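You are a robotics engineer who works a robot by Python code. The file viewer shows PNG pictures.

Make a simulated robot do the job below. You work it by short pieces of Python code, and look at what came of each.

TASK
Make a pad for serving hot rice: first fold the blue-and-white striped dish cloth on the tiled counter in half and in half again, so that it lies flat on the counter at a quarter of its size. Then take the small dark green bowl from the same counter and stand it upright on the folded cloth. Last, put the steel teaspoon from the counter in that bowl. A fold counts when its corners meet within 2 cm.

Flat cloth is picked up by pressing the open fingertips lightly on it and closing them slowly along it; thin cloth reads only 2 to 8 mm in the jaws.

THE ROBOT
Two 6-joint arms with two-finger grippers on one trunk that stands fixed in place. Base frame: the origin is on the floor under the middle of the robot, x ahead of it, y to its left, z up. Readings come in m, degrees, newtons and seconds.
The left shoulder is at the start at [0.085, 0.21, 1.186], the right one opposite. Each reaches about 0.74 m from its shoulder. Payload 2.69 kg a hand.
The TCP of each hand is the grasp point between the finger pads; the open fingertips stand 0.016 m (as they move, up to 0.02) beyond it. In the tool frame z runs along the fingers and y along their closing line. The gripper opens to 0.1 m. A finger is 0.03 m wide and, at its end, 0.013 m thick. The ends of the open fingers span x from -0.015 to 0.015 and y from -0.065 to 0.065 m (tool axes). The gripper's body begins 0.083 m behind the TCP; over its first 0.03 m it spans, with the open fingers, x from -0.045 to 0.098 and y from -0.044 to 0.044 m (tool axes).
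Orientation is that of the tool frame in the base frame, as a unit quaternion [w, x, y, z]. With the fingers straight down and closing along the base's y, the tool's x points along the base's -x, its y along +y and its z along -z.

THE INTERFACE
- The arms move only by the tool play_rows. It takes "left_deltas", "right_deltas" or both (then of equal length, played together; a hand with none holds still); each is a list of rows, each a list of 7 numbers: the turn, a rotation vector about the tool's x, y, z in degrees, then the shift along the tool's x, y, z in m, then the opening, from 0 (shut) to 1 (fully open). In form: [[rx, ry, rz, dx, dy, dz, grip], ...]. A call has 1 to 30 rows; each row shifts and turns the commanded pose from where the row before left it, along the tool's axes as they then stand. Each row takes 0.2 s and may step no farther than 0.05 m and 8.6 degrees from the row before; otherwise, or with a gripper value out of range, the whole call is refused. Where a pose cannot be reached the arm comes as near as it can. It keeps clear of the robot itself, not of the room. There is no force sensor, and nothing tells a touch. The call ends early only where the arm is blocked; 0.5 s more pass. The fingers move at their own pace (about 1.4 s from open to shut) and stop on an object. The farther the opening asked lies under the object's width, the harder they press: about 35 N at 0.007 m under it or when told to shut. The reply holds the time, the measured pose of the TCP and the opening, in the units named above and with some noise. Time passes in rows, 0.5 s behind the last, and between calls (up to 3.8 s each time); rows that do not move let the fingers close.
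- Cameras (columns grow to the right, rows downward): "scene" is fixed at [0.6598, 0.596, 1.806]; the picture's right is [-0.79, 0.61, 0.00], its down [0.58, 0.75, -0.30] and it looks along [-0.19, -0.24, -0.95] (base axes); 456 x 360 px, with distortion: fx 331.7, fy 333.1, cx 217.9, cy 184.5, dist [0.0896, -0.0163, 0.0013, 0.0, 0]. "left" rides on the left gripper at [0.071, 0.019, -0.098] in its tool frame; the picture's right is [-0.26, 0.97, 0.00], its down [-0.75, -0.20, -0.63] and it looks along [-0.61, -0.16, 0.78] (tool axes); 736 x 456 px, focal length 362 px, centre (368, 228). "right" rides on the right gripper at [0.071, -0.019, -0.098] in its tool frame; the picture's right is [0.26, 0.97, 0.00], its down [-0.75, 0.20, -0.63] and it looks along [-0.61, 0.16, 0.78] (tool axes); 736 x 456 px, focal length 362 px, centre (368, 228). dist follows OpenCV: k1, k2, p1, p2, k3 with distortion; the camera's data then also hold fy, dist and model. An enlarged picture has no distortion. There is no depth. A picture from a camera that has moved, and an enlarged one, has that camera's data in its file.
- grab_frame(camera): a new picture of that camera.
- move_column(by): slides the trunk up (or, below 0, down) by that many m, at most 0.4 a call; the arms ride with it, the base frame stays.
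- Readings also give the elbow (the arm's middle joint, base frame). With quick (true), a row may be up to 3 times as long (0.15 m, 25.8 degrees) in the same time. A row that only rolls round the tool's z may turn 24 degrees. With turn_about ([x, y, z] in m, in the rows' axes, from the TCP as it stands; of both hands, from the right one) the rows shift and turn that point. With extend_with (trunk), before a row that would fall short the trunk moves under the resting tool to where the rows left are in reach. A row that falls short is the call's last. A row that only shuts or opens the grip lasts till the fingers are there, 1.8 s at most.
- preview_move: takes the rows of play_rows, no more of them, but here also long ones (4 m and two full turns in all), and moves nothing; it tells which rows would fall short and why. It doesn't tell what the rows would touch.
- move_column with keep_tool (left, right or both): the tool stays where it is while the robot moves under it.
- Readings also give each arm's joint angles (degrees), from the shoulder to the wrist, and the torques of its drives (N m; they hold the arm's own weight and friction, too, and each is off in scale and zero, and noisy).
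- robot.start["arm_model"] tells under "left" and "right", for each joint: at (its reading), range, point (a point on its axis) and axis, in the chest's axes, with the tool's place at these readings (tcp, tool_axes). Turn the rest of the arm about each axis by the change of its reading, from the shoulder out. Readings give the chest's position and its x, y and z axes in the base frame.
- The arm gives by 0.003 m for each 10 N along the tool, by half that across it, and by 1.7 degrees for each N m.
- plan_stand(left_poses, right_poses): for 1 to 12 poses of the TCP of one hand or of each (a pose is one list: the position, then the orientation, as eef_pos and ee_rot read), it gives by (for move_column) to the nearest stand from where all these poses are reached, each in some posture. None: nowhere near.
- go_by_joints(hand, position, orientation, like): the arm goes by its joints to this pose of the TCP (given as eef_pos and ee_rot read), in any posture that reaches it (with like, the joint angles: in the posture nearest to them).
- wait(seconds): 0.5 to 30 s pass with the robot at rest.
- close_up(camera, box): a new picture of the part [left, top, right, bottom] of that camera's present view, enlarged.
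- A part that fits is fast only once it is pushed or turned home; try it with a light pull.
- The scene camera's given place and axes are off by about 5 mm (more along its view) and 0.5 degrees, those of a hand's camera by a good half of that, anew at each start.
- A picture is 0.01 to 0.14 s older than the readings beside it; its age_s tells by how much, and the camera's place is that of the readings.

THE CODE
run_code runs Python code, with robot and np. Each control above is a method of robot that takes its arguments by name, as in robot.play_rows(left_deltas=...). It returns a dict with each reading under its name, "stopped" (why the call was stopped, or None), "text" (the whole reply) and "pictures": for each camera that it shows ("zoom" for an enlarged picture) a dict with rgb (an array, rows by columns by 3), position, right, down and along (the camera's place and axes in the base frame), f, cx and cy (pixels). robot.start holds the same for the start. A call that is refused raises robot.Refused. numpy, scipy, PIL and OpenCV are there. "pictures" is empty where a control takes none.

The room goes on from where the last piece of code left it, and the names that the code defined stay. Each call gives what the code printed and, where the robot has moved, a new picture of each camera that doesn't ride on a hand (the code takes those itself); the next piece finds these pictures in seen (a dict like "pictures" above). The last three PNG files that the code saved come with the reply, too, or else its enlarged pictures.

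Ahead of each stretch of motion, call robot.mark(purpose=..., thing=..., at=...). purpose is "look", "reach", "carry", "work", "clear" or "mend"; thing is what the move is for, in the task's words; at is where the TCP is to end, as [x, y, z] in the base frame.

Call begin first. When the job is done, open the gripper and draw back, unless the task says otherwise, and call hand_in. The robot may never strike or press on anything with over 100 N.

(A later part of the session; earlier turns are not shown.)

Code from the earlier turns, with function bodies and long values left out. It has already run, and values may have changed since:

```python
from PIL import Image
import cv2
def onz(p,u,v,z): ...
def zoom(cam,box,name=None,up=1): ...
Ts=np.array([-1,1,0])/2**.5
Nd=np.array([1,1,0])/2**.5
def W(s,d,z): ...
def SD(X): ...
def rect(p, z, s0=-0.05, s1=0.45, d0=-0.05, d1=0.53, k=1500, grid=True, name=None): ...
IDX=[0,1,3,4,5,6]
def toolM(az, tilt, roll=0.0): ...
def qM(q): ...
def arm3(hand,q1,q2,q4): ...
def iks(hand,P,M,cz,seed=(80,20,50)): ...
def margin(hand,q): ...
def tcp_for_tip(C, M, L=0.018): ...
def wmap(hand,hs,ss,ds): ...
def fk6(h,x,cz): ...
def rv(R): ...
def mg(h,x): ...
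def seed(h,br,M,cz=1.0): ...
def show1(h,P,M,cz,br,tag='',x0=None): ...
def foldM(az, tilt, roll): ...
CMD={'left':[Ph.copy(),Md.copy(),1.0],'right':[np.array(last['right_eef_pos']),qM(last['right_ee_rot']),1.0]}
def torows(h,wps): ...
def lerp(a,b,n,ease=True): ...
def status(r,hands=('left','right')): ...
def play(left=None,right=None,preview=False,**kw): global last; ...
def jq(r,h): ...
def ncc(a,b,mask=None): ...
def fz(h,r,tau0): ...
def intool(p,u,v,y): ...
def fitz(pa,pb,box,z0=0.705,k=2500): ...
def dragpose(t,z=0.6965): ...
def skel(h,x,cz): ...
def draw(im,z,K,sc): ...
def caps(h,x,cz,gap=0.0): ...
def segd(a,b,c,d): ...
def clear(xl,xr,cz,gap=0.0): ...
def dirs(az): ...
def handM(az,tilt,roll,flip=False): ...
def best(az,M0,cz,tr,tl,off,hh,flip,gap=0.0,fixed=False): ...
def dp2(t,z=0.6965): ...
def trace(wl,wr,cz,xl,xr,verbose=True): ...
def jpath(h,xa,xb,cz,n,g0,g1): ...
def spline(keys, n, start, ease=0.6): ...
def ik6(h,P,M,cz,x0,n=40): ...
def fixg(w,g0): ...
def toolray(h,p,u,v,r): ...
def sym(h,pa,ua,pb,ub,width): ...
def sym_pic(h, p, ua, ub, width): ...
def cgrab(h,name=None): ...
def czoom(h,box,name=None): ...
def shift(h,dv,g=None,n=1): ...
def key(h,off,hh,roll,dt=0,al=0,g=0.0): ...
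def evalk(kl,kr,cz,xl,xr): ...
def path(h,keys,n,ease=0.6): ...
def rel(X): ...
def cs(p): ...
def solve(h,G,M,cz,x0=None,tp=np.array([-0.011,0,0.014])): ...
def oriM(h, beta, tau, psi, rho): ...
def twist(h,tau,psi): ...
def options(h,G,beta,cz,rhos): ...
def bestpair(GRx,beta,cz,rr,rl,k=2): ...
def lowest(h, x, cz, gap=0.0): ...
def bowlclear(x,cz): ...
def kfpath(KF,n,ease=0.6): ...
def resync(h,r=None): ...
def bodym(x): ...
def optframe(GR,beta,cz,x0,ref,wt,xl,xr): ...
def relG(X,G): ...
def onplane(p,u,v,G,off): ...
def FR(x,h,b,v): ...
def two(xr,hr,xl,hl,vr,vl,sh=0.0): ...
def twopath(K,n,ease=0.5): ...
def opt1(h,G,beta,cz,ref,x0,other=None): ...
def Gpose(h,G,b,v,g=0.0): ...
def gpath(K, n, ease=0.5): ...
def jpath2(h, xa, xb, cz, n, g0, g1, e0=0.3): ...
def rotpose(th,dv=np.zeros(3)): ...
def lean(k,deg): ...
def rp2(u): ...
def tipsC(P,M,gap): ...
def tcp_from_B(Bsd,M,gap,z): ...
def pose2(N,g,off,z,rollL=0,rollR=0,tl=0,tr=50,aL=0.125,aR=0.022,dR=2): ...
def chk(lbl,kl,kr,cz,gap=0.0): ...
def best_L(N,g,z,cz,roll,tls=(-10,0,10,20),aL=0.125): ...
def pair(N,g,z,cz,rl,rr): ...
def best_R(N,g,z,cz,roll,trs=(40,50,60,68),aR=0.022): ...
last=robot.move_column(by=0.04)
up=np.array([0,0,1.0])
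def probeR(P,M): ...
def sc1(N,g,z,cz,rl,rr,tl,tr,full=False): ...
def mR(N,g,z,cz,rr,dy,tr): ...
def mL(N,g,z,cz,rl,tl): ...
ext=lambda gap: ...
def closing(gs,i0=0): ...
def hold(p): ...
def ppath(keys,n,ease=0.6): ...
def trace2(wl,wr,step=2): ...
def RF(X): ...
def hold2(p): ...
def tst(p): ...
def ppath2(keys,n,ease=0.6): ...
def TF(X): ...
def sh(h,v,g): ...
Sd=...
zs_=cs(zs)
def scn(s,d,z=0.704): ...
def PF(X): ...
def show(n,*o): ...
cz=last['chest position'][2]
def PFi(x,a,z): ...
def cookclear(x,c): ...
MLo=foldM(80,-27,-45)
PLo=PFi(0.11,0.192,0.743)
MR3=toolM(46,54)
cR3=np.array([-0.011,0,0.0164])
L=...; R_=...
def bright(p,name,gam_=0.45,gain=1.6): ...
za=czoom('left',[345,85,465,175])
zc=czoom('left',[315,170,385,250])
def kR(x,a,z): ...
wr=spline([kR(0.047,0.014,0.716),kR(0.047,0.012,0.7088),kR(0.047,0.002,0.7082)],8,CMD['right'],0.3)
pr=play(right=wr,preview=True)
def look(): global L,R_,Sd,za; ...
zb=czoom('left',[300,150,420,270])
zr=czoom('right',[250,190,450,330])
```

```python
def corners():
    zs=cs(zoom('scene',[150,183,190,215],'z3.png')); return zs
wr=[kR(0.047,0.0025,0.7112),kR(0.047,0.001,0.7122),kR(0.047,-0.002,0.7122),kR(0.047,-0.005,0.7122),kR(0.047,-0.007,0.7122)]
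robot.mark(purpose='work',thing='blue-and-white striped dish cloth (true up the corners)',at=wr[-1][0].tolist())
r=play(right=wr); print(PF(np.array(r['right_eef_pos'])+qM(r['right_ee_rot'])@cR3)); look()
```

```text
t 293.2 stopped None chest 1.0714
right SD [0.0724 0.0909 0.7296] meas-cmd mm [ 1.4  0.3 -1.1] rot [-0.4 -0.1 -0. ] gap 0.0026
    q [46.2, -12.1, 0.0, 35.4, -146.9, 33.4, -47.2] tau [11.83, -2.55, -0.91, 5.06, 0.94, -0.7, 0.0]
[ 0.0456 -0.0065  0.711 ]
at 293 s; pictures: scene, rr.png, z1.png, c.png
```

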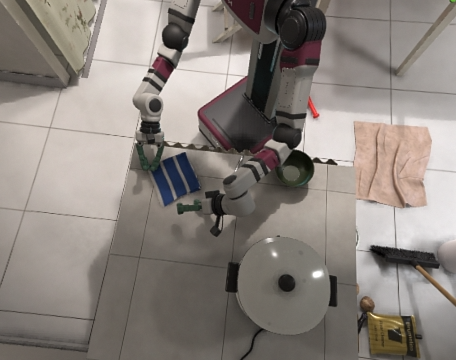

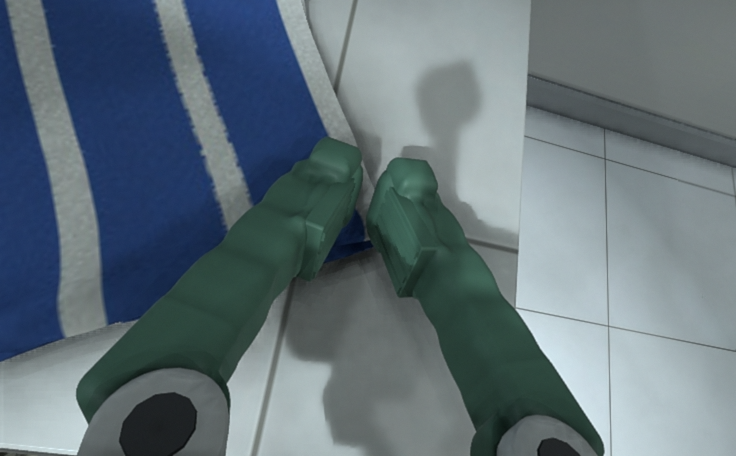

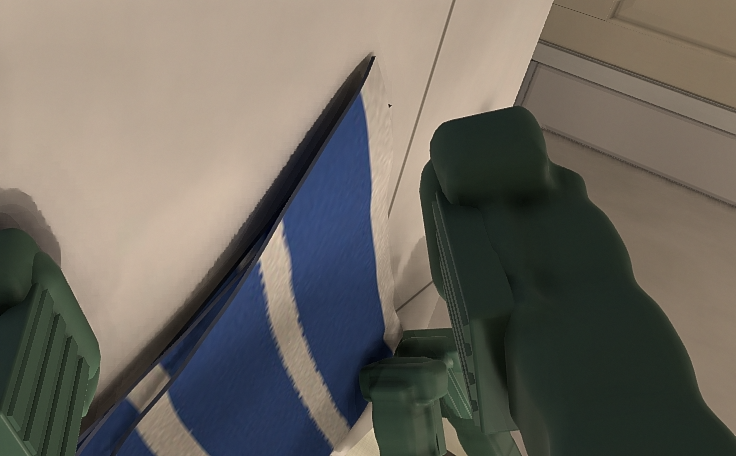

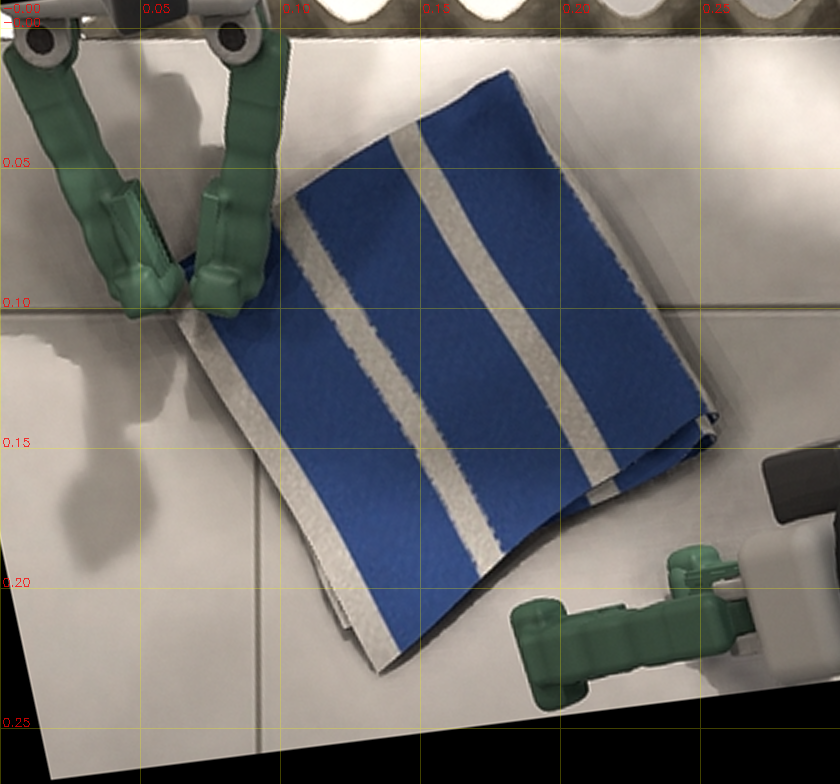

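```python
resync('left'); xl0=jq(last,'left')
zs=corners()
print('A',PF(onz(zs,0,0,0.705)) if 0 else '', PF(W(0.1355,0.2305,0.705)),'B',PF(W(0.123,0.2145,0.708)))
cT=lambda gap:np.array([-0.011,-(gap/2+0.003),ext(gap)])
for az in (35,50,65,80):
    o=[]
    for tl in (20,30,40):
        M=foldM(az,tl,-4); x,e,_=ik6('left',PFi(0.033,0.142,0.70)-M@cT(0.04),M,cz,xl0,100); o.append((x.round(0).astype(int).tolist(),round(e,3),round(mg('left',x)),round(bodym(x))))
    print(az,o)
```

```text
A  [0.0211 0.1384 0.705 ] B [0.02   0.1182 0.708 ]
35 [([60, 8, 26, 1, -67, -134], np.float64(0.007), 24, 27), ([52, 4, 40, -11, -66, -129], np.float64(0.0), 27, 20), ([44, 1, 47, -25, -61, -124], np.float64(0.0), 24, 14)]
50 [([69, 7, 8, -3, -61, -117], np.float64(0.016), 6, 28), ([66, 3, 8, -17, -55, -107], np.float64(0.001), 6, 24), ([55, 0, 24, -32, -59, -101], np.float64(0.0), 22, 17)]
65 [([69, 7, 8, -6, -65, -100], np.float64(0.03), 6, 28), ([66, 3, 8, -20, -59, -92], np.float64(0.018), 6, 23), ([63, 0, 8, -35, -59, -82], np.float64(0.017), 6, 19)]
80 [([69, 7, 8, -7, -69, -85], np.float64(0.043), 6, 28), ([67, 3, 8, -21, -64, -79], np.float64(0.036), 6, 23), ([64, 0, 8, -33, -65, -72], np.float64(0.041), 6, 20)]
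at 293 s; pictures: z3.png
```

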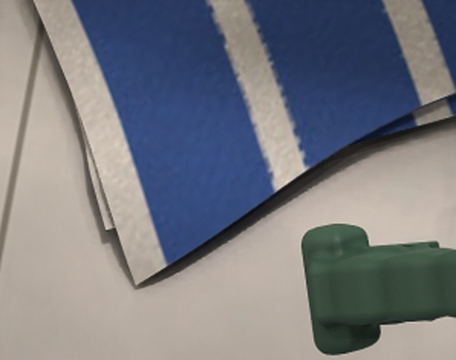

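```python
MT=foldM(38,33,-4)
def kL(x,a,z,g=0.4): return (PFi(x,a,z)-MT@cT(0.04),MT,g)
kh=kL(0.029,0.141,0.722)
print(np.degrees(np.linalg.norm(rv(MT@CMD['left'][1].T))))
mid=lerp(tuple(CMD['left']),kh,2,False)[0]
wl=spline([(mid[0]+up*0.012,mid[1],0.5),kh],12,CMD['left'],0.5)
x=jq(last,'left')
for i,k in enumerate(wl):
    x,e,_=ik6('left',k[0],k[1],cz,x,60)
    if i%2: print(i,x.round(0).astype(int),round(e,4),round(bodym(x)),round(cookclear(x,cz),3),lowest('left',x,cz,0.05)[0],bowlclear(x,cz),clear(x,jq(last,'right'),cz,0.04)[0])
pr=play(left=wl,preview=True)
def markL(name='r.png',z=0.704):
    global L
    L=cgrab('left','l.png'); s0,d0=0.07,0.16
    im=rect(L,z,s0,0.22,d0,0.28,5000)
    X=np.array(last['left_eef_pos'])+qM(last['left_ee_rot'])@cT(0.04); s,d,zz=SD(X); print('tip',PF(X))
    cv2.circle(im,(int((s-s0)*5000),int((d-d0)*5000)),8,(255,0,0),2); Image.fromarray(im).save(name)
if 'every row' in pr['text']:
    robot.mark(purpose='reach',thing='blue-and-white striped dish cloth (top corner)',at=wl[-1][0].tolist())
    r=play(left=wl); markL()
```

```text
67.28336341507223
1 [  29   34   74   63  -71 -117] 0.0 44 0.082 0.033 0.051 0.146
3 [  33   28   76   47  -77 -116] 0.0 39 0.111 0.043 0.071 0.132
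5 [  38   20   73   28  -81 -120] 0.0 32 0.152 0.051 0.108 0.118
7 [  43   12   65    9  -79 -125] 0.0 26 0.198 0.055 0.152 0.072
9 [  48    6   54   -6  -74 -127] 0.0 21 0.235 0.055 0.19 0.023
11 [  52    3   43  -16  -68 -125] 0.0 19 0.255 0.053 0.216 -0.01
every row is in reach
t 296.7 stopped None chest 1.0714
left SD [0.1243 0.2225 0.7464] meas-cmd mm [-2.6  0.1  0.7] rot [-0.4 -0.6 -0.2] gap 0.0399
    q [50.8, 3.1, 0.0, 45.5, -15.0, -70.1, -125.9] tau [14.51, 3.12, 0.26, 5.1, -1.08, 0.44, -0.02]
tip [0.0316 0.1405 0.7225]
at 297 s; pictures: scene, l.png, r.png
```

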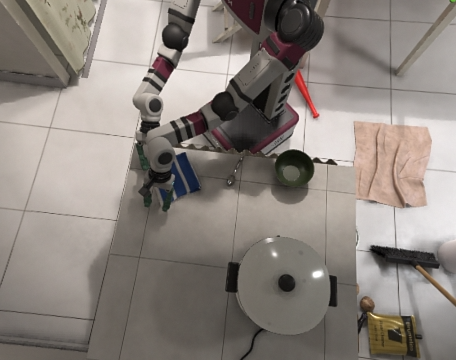

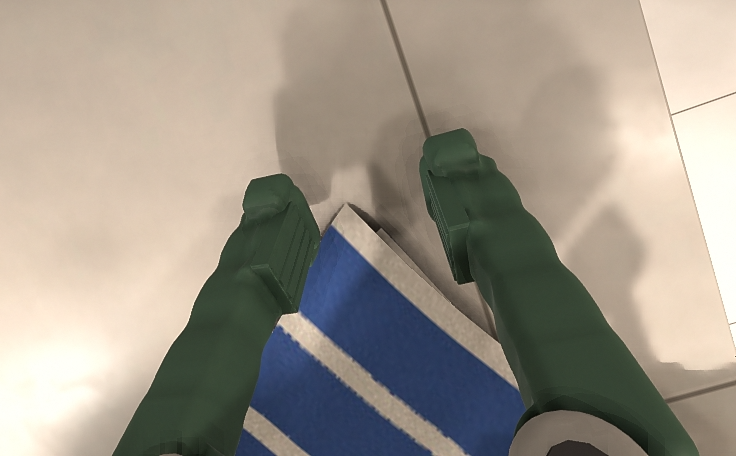

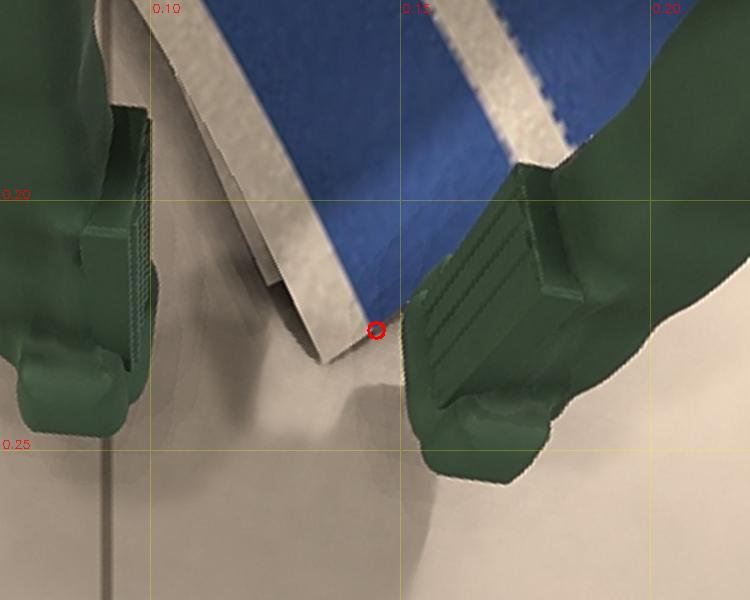

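```python
status(last)
xl,xr=jq(last,'left'),jq(last,'right')
A_=caps('left',xl,cz,0.04);B_=caps('right',xr,cz,0.003)
o=sorted((round(segd(a[0],a[1],b[0],b[1])-a[2]-b[2],3),i,j) for i,a in A_.items() for j,b in B_.items()); print(o[:5])
for k in (o[0][1],): print(k,SD(A_[k][0]),SD(A_[k][1]),A_[k][2])
for k in (o[0][2],): print(k,SD(B_[k][0]),SD(B_[k][1]),B_[k][2])
zoom('scene',[110,90,220,215],'z.png'); cgrab('right','rr.png')
```

```text
t 296.7 stopped None chest 1.0714
left SD [0.1243 0.2225 0.7464] meas-cmd mm [-2.6  0.1  0.7] rot [-0.4 -0.6 -0.2] gap 0.0399
    q [50.8, 3.1, 0.0, 45.5, -15.0, -70.1, -125.9] tau [14.51, 3.12, 0.26, 5.1, -1.08, 0.44, -0.02]
right SD [0.0725 0.091  0.7296] meas-cmd mm [ 1.4  0.4 -1.1] rot [-0.4 -0.1 -0. ] gap 0.0049
    q [46.2, -12.1, 0.0, 35.4, -146.9, 33.4, -47.2] tau [11.41, -2.31, -0.77, 5.49, 0.84, -0.62, 0.1]
[(np.float64(-0.007), 'fore', 'cam'), (np.float64(-0.004), 'wr', 'cam'), (np.float64(0.043), 'hand', 'cam'), (np.float64(0.047), 'fore', 'body'), (np.float64(0.05), 'fore', 'hand')]
fore [ 0.2534 -0.0173  0.8874] [0.1202 0.0708 0.8981] 0.043
cam [0.0717 0.0074 0.8279] [0.0913 0.0514 0.8513] 0.022
at 297 s; pictures: z.png, rr.png
```

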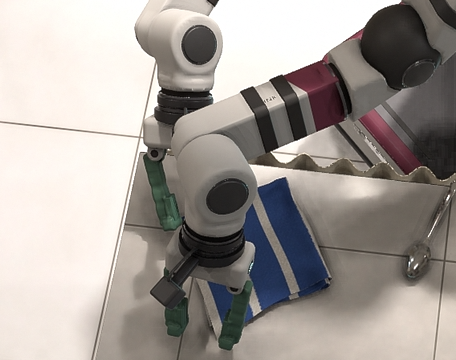

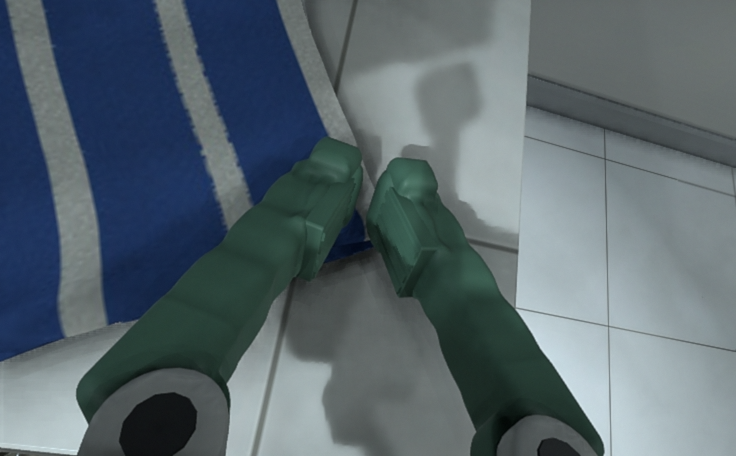

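```python
resync('right'); P_=CMD['right'][0]
keys=[(P_-Nd*0.015-Ts*0.006+up*0.005,MR3,0.05),(P_-Nd*0.045-Ts*0.018+up*0.014,MR3,0.05),(P_-Nd*0.085-Ts*0.03+up*0.028,toolM(50,54),0.05)]
wr=spline(keys,7,CMD['right'],0.5)
xr=jq(last,'right'); xl=jq(last,'left')
for k in wr:
    xr,e,_=ik6('right',k[0],k[1],cz,xr,60); print(xr.round(0).astype(int),round(e,4),round(bodym(xr),1),clear(xl,xr,cz,0.04),lowest('right',xr,cz)[0])
k=kL(0.028,0.120,0.698); x,e,_=ik6('left',k[0],k[1],cz,xl,80); print('push end',x.round(0),e,clear(x,xr,cz,0.04))
pr=play(right=wr,preview=True)
```

```text
[  44  -12   41 -148   37  -46] 0.0 2.0 (np.float64(-0.003), 'fore', 'cam') 0.034
[  40  -11   48 -150   41  -45] 0.0 1.6 (np.float64(0.003), 'fore', 'cam') 0.038
[  37  -10   55 -151   45  -44] 0.0 1.5 (np.float64(0.013), 'fore', 'cam') 0.042
[  34   -9   61 -151   49  -44] 0.0 1.5 (np.float64(0.025), 'fore', 'cam') 0.047
[  32   -8   66 -149   53  -45] 0.0 2.2 (np.float64(0.039), 'fore', 'cam') 0.052
[  30   -6   69 -147   56  -46] 0.0 3.2 (np.float64(0.05), 'fore', 'cam') 0.056
[  30   -5   71 -146   59  -47] 0.0 4.1 (np.float64(0.059), 'fore', 'cam') 0.059
push end [  52.    0.   37.  -19.  -63. -121.] 6.07419209342416e-08 (np.float64(0.038), 'fore', 'cam')
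every row is in reach
at 297 s; pictures: scene
```

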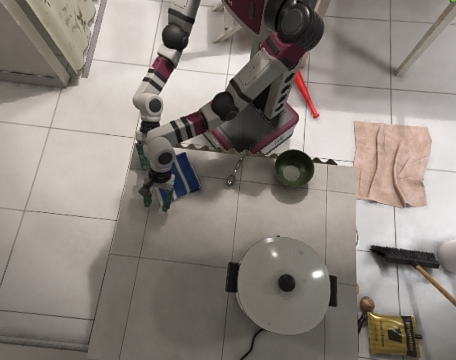

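```python
robot.mark(purpose='clear',thing='blue-and-white striped dish cloth',at=wr[-1][0].tolist())
r=play(right=wr); markL(); R_=cgrab('right','rr.png')
zl=czoom('left',[290,180,430,290]); 
zr=czoom('right',[250,0,480,180],'z2.png')
```

```text
t 298.6 stopped None chest 1.0714
right SD [0.0439 0.0052 0.759 ] meas-cmd mm [-1.6  0.4  1.4] rot [ 0.   0.2 -0.1] gap 0.0049
    q [29.2, -5.5, 0.0, 72.0, -145.9, 58.9, -47.1] tau [10.36, -2.57, -0.74, 5.35, 1.1, -0.72, 0.07]
tip [0.0316 0.1405 0.7226]
at 299 s; pictures: scene, r.png, rr.png, z2.png
```

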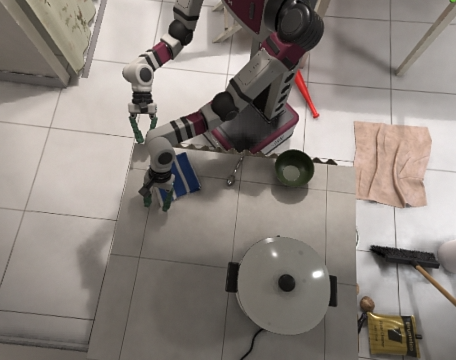

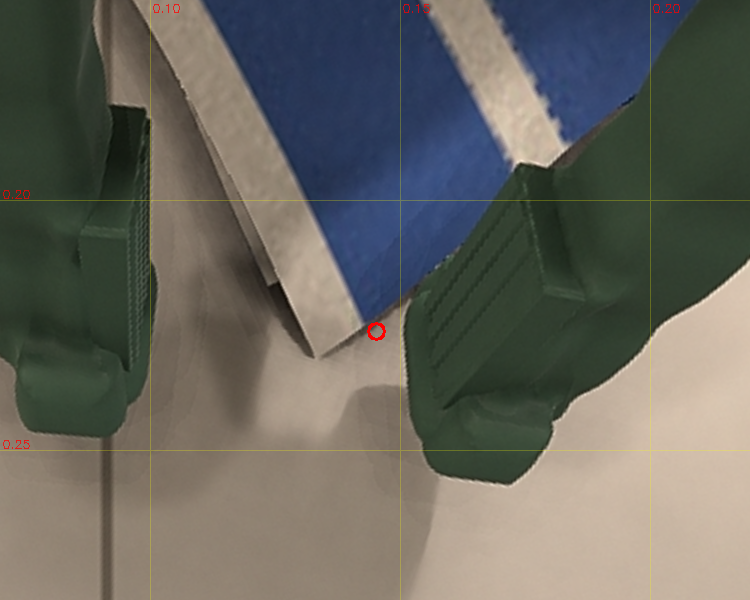

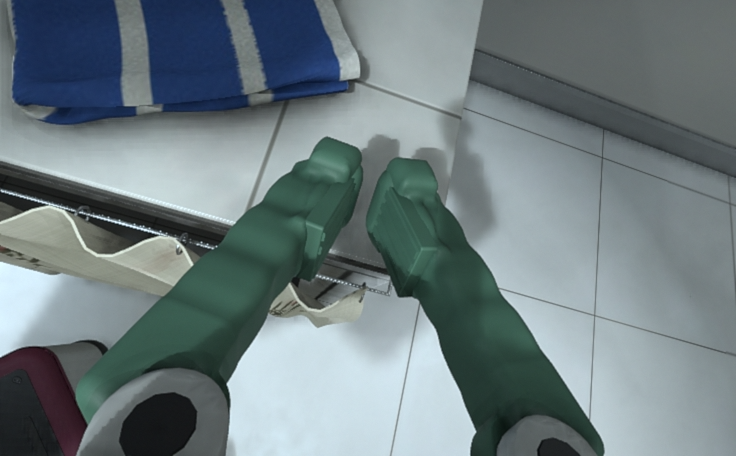

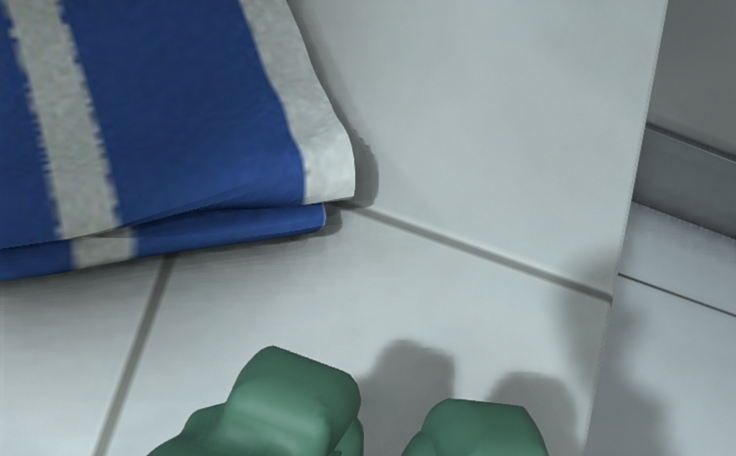

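```python
resync('left'); tau0=np.array(last['left_joint torques'])[IDX]
wl=lerp(tuple(CMD['left']),kL(0.0265,0.1335,0.6995),4,'out')+[kL(0.0265,0.1335,0.699)]+lerp(kL(0.0265,0.1335,0.699),kL(0.0295,0.1235,0.699),4)
pr=play(left=wl,preview=True)
if 'every row' in pr['text']:
    robot.mark(purpose='work',thing='blue-and-white striped dish cloth (true up the top corner)',at=wl[-1][0].tolist())
    r=play(left=wl); print('fz',fz('left',r,tau0)); markL(); R_=cgrab('right','rr.png')
```

```text
every row is in reach
t 300.6 stopped None chest 1.0702
left SD [0.1114 0.2114 0.7258] meas-cmd mm [2.3 0.4 3.1] rot [0.2 0.4 0.2] gap 0.0407
    q [52.0, 0.7, 0.0, 37.3, -19.0, -64.0, -121.6] tau [13.04, 1.25, 0.28, 3.47, -0.61, 0.24, 0.09]
fz 3.6494477997992747
tip [0.0273 0.1245 0.7022]
at 301 s; pictures: scene, l.png, r.png, rr.png
```

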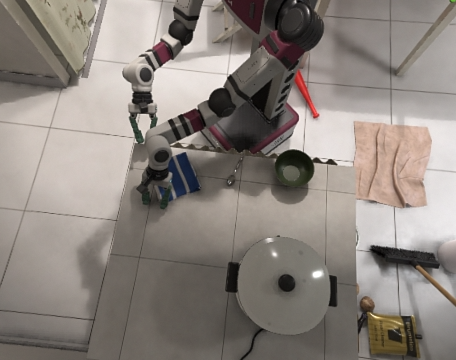

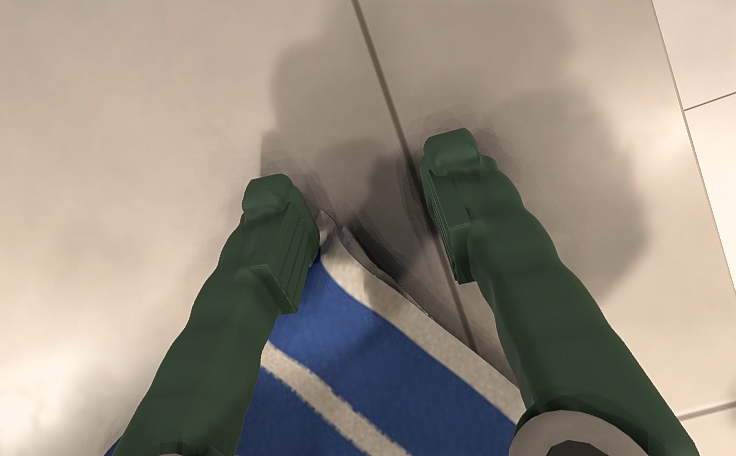

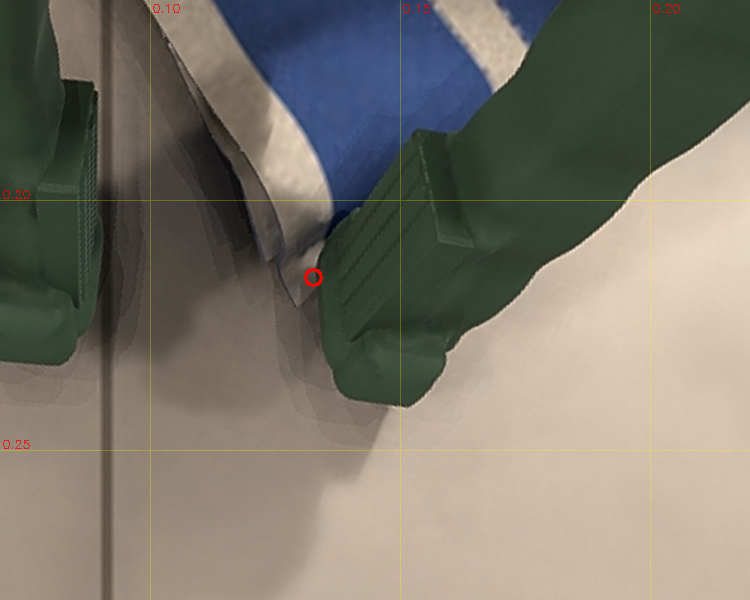

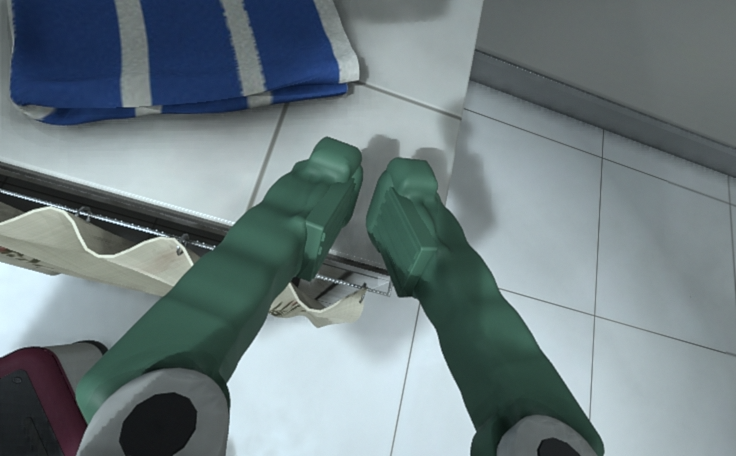

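```python
k_up=kL(0.031,0.121,0.716); k_up2=kL(0.036,0.128,0.735)
mid=lerp(k_up2,(PLo,MLo,0.6),2,False)[0]
wl=lerp(tuple(CMD['left']),k_up,3,False)+spline([k_up2,(mid[0]+up*0.012,mid[1],0.5),(PLo,MLo,0.6)],14,k_up,0.4)
x=jq(last,'left'); o=[]
for i,k in enumerate(wl):
    x,e,_=ik6('left',k[0],k[1],cz,x,60); o.append((-e,bodym(x),cookclear(x,cz),lowest('left',x,cz,0.05)[0],bowlclear(x,cz),clear(x,jq(last,'right'),cz,0.04)[0]))
o=np.min(o,axis=0); print(o.round(3))
pr=play(left=wl,preview=True)
def look2():
    global L,Sd,za,zb
    L=cgrab('left')
    za=czoom('left',[330,70,520,290],'z1.png')
    zb=czoom('left',[330,85,470,230]); bright(zb,'z2.png',0.55,1.5)
    Sd=zoom('scene',[128,140,218,215]); rect(cs(Sd),0.707,0.0,0.30,-0.01,0.27,2800,name='c.png')
if 'every row' in pr['text'] and o[2]>0.04 and o[4]>0.015 and o[5]>0.02:
    robot.mark(purpose='clear',thing='blue-and-white striped dish cloth',at=wl[-1][0].tolist())
    r=play(left=wl); look2()
```

```text
[-0.    16.373  0.065  0.024  0.044  0.038]
every row is in reach
t 304.6 stopped None chest 1.0703
left SD [0.2382 0.2245 0.7451] meas-cmd mm [1.4 0.2 2.1] rot [-0.3  0.4  0.5] gap 0.0595
    q [27.2, 37.7, 0.0, 70.8, 75.3, -67.3, -119.7] tau [7.95, 6.75, 0.18, 3.13, -0.31, -0.27, 0.1]
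at 305 s; pictures: scene, z1.png, z2.png, c.png
```

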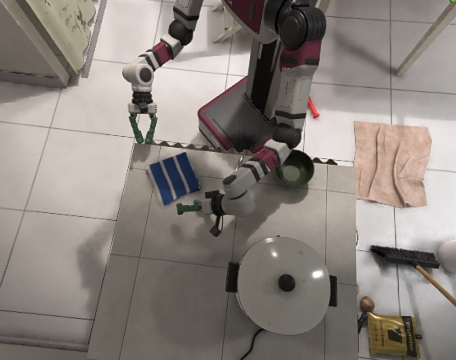

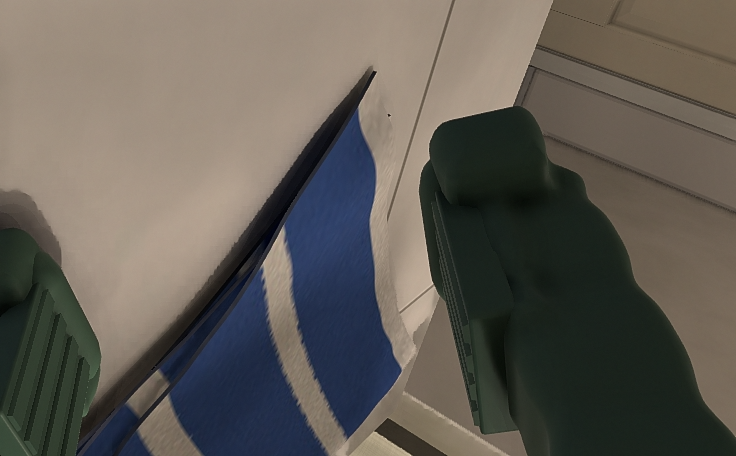

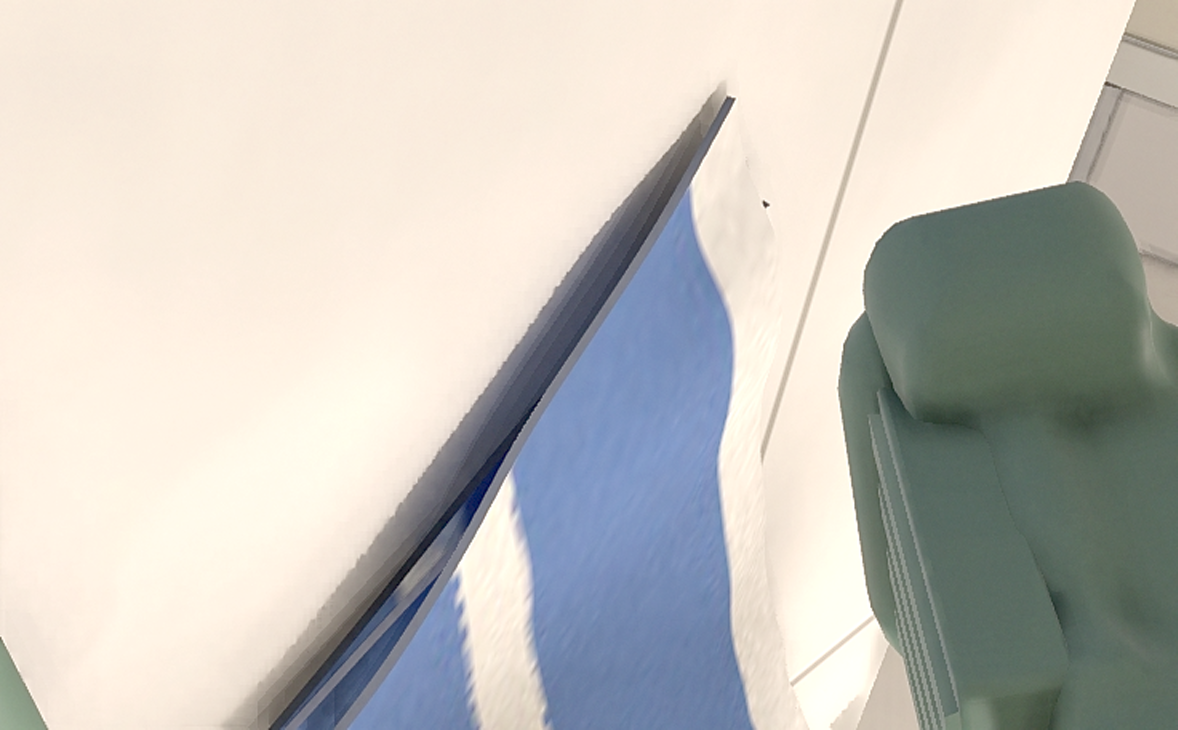

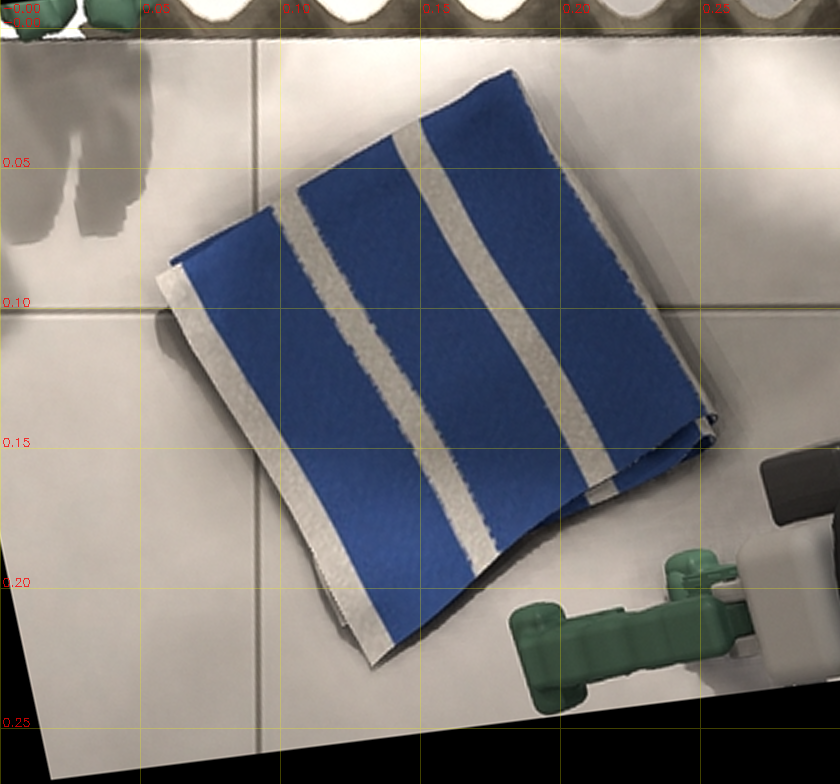

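```python
zr=czoom('right',[220,0,400,130],'z2.png'); zs=cs(zoom('scene',[138,158,168,182],'z3.png'))
resync('right'); xr0=jq(last,'right'); cz=last['chest position'][2]
for az in (46,50,54,58):
    o=[]
    for tr in (50,56,62):
        M=toolM(az,tr); x,e,_=ik6('right',PFi(0.050,0.005,0.709)-M@cR3,M,cz,xr0,80); o.append((x.round(0).astype(int).tolist(),round(e,3),round(bodym(x))))
    print(az,o)
```

```text
46 [([52, -13, 29, -151, 34, -42], np.float64(0.0), 3), ([47, -13, 32, -142, 29, -52], np.float64(0.0), 1), ([43, -15, 30, -125, 22, -72], np.float64(0.0), -1)]
50 [([54, -12, 23, -142, 33, -51], np.float64(0.0), 5), ([49, -12, 26, -133, 29, -63], np.float64(0.0), 3), ([45, -14, 25, -116, 25, -81], np.float64(0.0), 1)]
54 [([57, -11, 15, -132, 32, -63], np.float64(0.0), 7), ([52, -12, 20, -123, 30, -73], np.float64(0.0), 4), ([49, -13, 19, -107, 27, -90], np.float64(0.0), 2)]
58 [([61, -11, 8, -123, 32, -74], np.float64(0.002), 8), ([57, -11, 10, -111, 31, -87], np.float64(0.0), 6), ([54, -12, 10, -96, 30, -102], np.float64(0.0), 4)]
at 305 s; pictures: z2.png, z3.png
```

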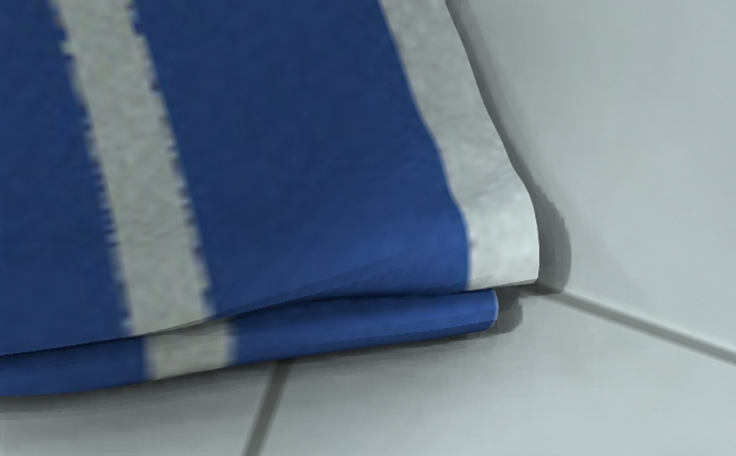

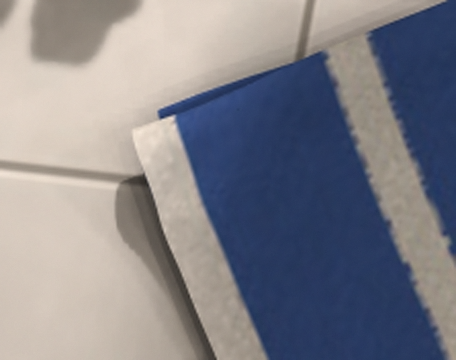

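```python
show('P crease',(zr,538,282),(zs,133,129)); show('P bulge',(zr,531,203),(zs,135,140)); show('Q',(zr,497,322),(zs,160,110))
show('str1 fold r',(zr,212,318),(zs,326,52)); show('str1 fold l',(zr,130,335),(zs,370,32))
print(PF(zr['position']))
```

```text
P crease SD [0.0584 0.0916 0.7162] PF [ 0.0376 -0.0195  0.7162] [0.0001, 0.0001]
P bulge SD [0.0622 0.0972 0.7249] PF [ 0.0374 -0.0128  0.7249] [0.0005, 0.0005]
Q SD [0.0627 0.0851 0.713 ] PF [ 0.0448 -0.0224  0.713 ] [0.0001, 0.0001]
str1 fold r SD [0.0996 0.0676 0.7174] PF [ 0.085  -0.0156  0.7174] [0.0002, 0.0002]
str1 fold l SD [0.1088 0.0613 0.7171] PF [ 0.0962 -0.0155  0.7171] [0.0002, 0.0002]
[ 0.1087 -0.1204  0.8762]
at 305 s; pictures: none, as the robot has not moved
```

```python
MR3=toolM(51,55)
def kR(x,a,z): return (PFi(x,a,z)-MR3@cR3,MR3,0.05)
wr=spline([kR(0.055,-0.035,0.742),kR(0.051,0.003,0.733),kR(0.050,0.005,0.7125)],11,CMD['right'],0.5)
pr=play(right=wr,preview=True)
if 'every row' in pr['text']:
    robot.mark(purpose='reach',thing='blue-and-white striped dish cloth (true up the corners)',at=wr[-1][0].tolist())
    r=play(right=wr); resync('right'); print(PF(np.array(r['right_eef_pos'])+qM(r['right_ee_rot'])@cR3))
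    wr=[kR(0.050,0.0045,0.7100),kR(0.0503,0.002,0.7095),kR(0.0506,-0.001,0.7095),kR(0.051,-0.003,0.7095)]
    robot.mark(purpose='work',thing='blue-and-white striped dish cloth (true up the corners)',at=wr[-1][0].tolist())
    r=play(right=wr); print(PF(np.array(r['right_eef_pos'])+qM(r['right_ee_rot'])@cR3)); look()
```

```text
every row is in reach
t 307.2 stopped None chest 1.0702
right SD [0.082  0.0984 0.7323] meas-cmd mm [0.6 0.7 1.4] rot [ 0.6 -0.2  0.2] gap 0.0049
    q [50.7, -11.9, 0.0, 24.8, -132.3, 31.4, -62.5] tau [11.38, -1.92, -0.68, 5.69, 0.7, -0.47, 0.14]
[0.0498 0.0058 0.7139]
t 308.3 stopped None chest 1.0702
right SD [0.0776 0.0905 0.7258] meas-cmd mm [ 0.4 -0.3 -2.1] rot [-0.4  0.2 -0.2] gap 0.0049
    q [47.6, -11.6, 0.0, 28.9, -134.2, 32.0, -62.1] tau [11.63, -1.86, -0.77, 5.51, 0.86, -0.42, 0.03]
[ 0.0503 -0.0032  0.7074]
at 308 s; pictures: scene, rr.png, z1.png, c.png
```

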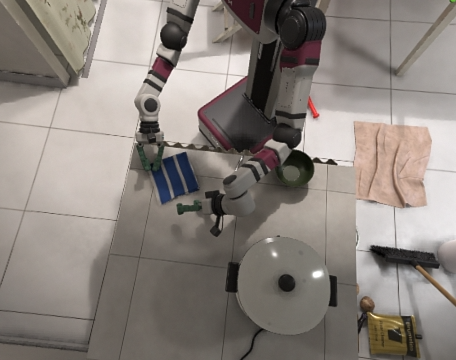

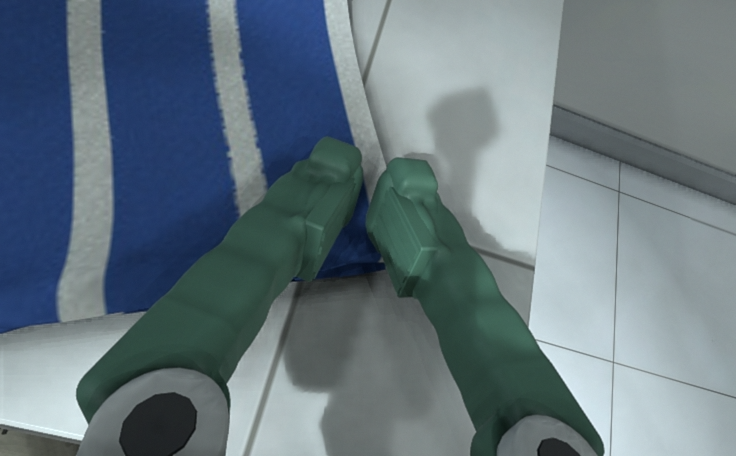

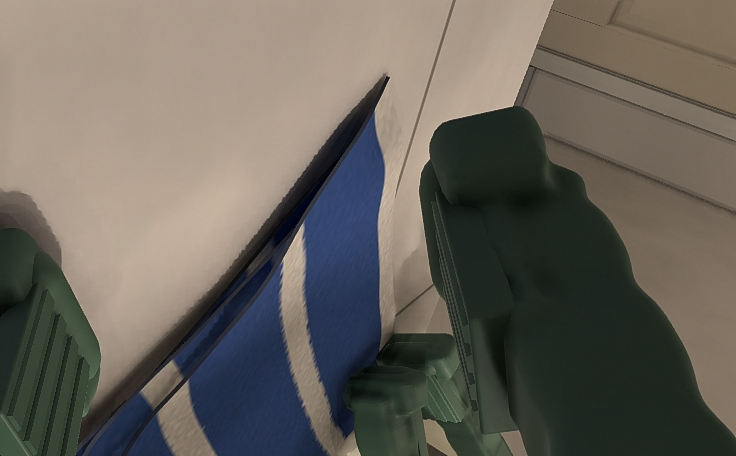

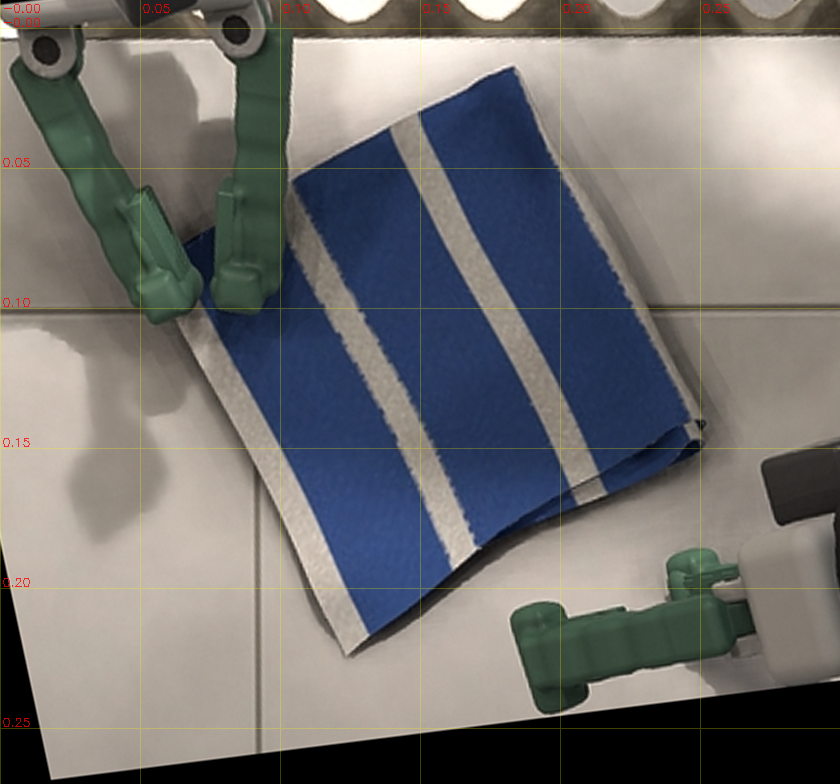

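```python
zb=czoom('left',[345,90,455,200]); bright(zb,'z1.png',0.5,2.0)
zc=czoom('left',[300,160,420,280]); bright(zc,'z2.png',0.5,2.0)
zs=cs(zoom('scene',[148,183,178,207],'z3.png'))
```

```text
at 308 s; pictures: z1.png, z2.png, z3.png
```

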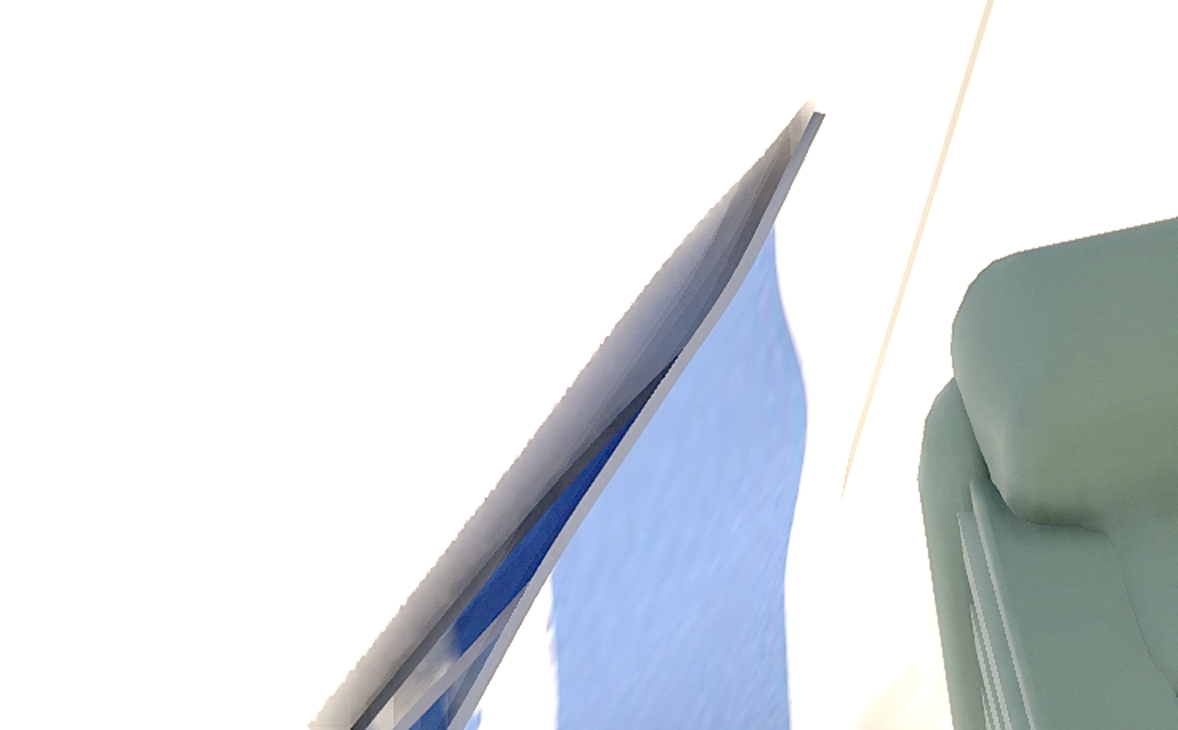

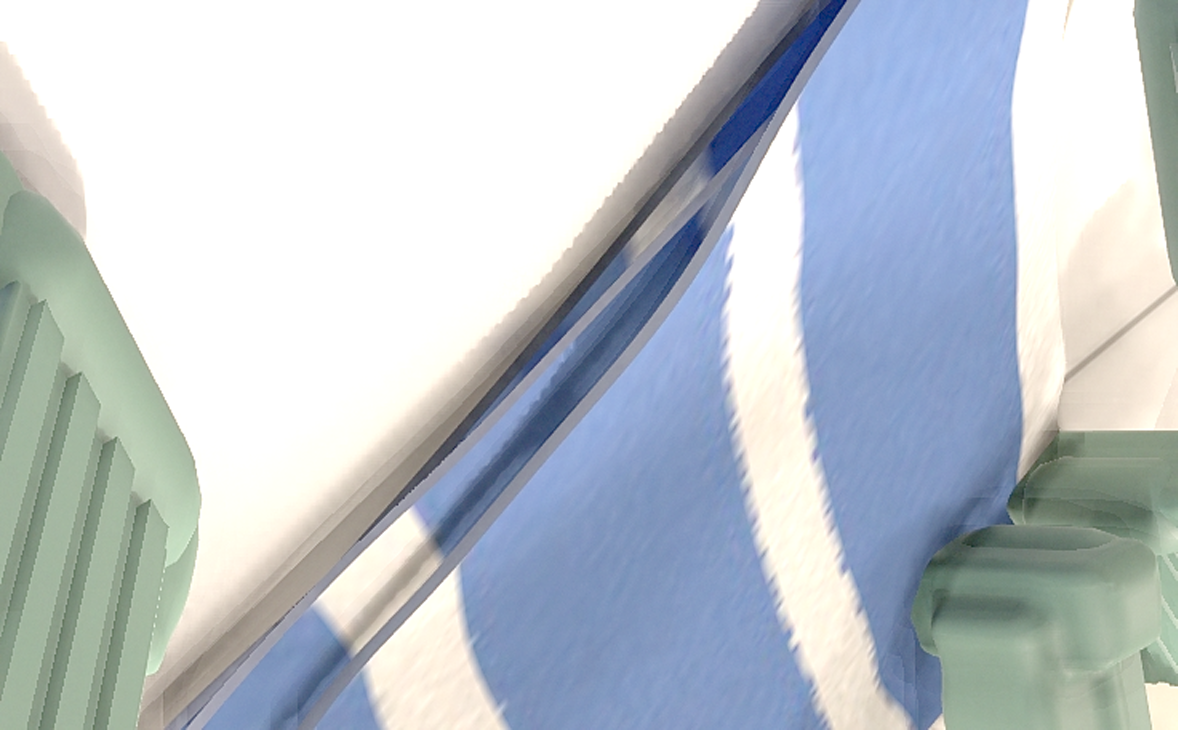

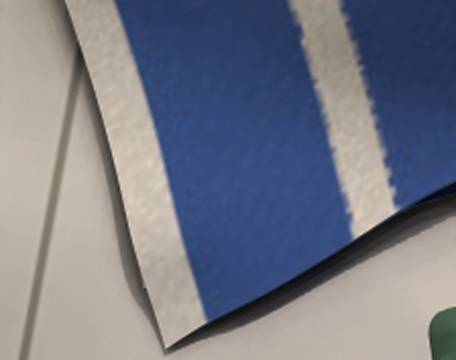

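```python
show('A',(zb,822/1.6,114/1.6),(zs,166,348))
print('scene A',PF(onz(zs,166,348,0.703)),'B',PF(onz(zs,144,289,0.707)))
print('left A',[PF(onz(zb,817/1.6,113/1.6,z)) for z in (0.701,0.702)])
for nm,p,uv,z in (('D lower edge far',zb,(672,357),0.700),('D lower edge',zb,(490,545),0.700),('D lower edge',zc,(430,465),0.700),('D stripe outer',zc,(704,152),0.7013),('D stripe inner',zc,(618,250),0.7013),
                  ('B edge low',zc,(745,140),0.7055),('B edge low',zc,(630,265),0.7055),('B edge low',zc,(410,500),0.7055),('B stripe2',zc,(412,508),0.707),('A stripe1 out',zc,(797,100),0.711),('A stripe1 in',zc,(728,226),0.712)):
    print(nm,PF(onz(p,uv[0]/1.6,uv[1]/1.6,z)))
```

```text
A SD [0.1228 0.2244 0.7029] PF [0.0142 0.1262 0.7029] [0.0011, 0.0011]
scene A [0.0151 0.1254 0.703 ] B [0.0166 0.1118 0.707 ]
left A [array([0.0118, 0.1245, 0.701 ]), array([0.0131, 0.1264, 0.702 ])]
D lower edge far [0.0347 0.1158 0.7   ]
D lower edge [0.0611 0.1212 0.7   ]
D lower edge [0.1087 0.1223 0.7   ]
D stripe outer [0.0693 0.12   0.7013]
D stripe inner [0.0822 0.1215 0.7013]
B edge low [0.0674 0.123  0.7055]
B edge low [0.084  0.1259 0.7055]
B edge low [0.1132 0.1315 0.7055]
B stripe2 [0.1139 0.1331 0.707 ]
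A stripe1 out [0.0645 0.1306 0.711 ]
A stripe1 in [0.077  0.1282 0.712 ]
at 308 s; pictures: none, as the robot has not moved
```

```python
wr=[kR(0.0525,-0.0052,0.7098),kR(0.054,-0.0075,0.7102),kR(0.0555,-0.010,0.7122),kR(0.057,-0.014,0.713),kR(0.0585,-0.019,0.713),kR(0.060,-0.024,0.713),kR(0.061,-0.029,0.713),kR(0.062,-0.034,0.7135),kR(0.063,-0.040,0.716),kR(0.063,-0.050,0.724),kR(0.062,-0.062,0.734),kR(0.061,-0.070,0.740)]
pr=play(right=wr,preview=True)
def look3():
    global L,Sd,zb,zc,zs,R_
    L=cgrab('left'); R_=cgrab('right')
    zb=czoom('left',[335,90,455,240]); bright(zb,'z1.png',0.5,1.8)
    zs=cs(zoom('scene',[146,183,176,207],'z3.png'))
    Sd=zoom('scene',[128,140,218,215]); rect(cs(Sd),0.707,0.0,0.30,-0.01,0.27,2800,name='c.png')
if 'every row' in pr['text']:
    robot.mark(purpose='work',thing='blue-and-white striped dish cloth (true up the corners)',at=wr[-1][0].tolist())
    r=play(right=wr); look3()
```

```text
every row is in reach
t 311.2 stopped None chest 1.0702
right SD [0.0496 0.0298 0.7569] meas-cmd mm [-1.2  1.3 -1.5] rot [-0.3  0.3 -0.2] gap 0.0049
    q [33.4, -6.6, 0.0, 63.5, -144.0, 53.8, -50.0] tau [10.41, -2.07, -0.88, 5.67, 1.01, -0.57, 0.1]
at 311 s; pictures: scene, z1.png, z3.png, c.png
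```

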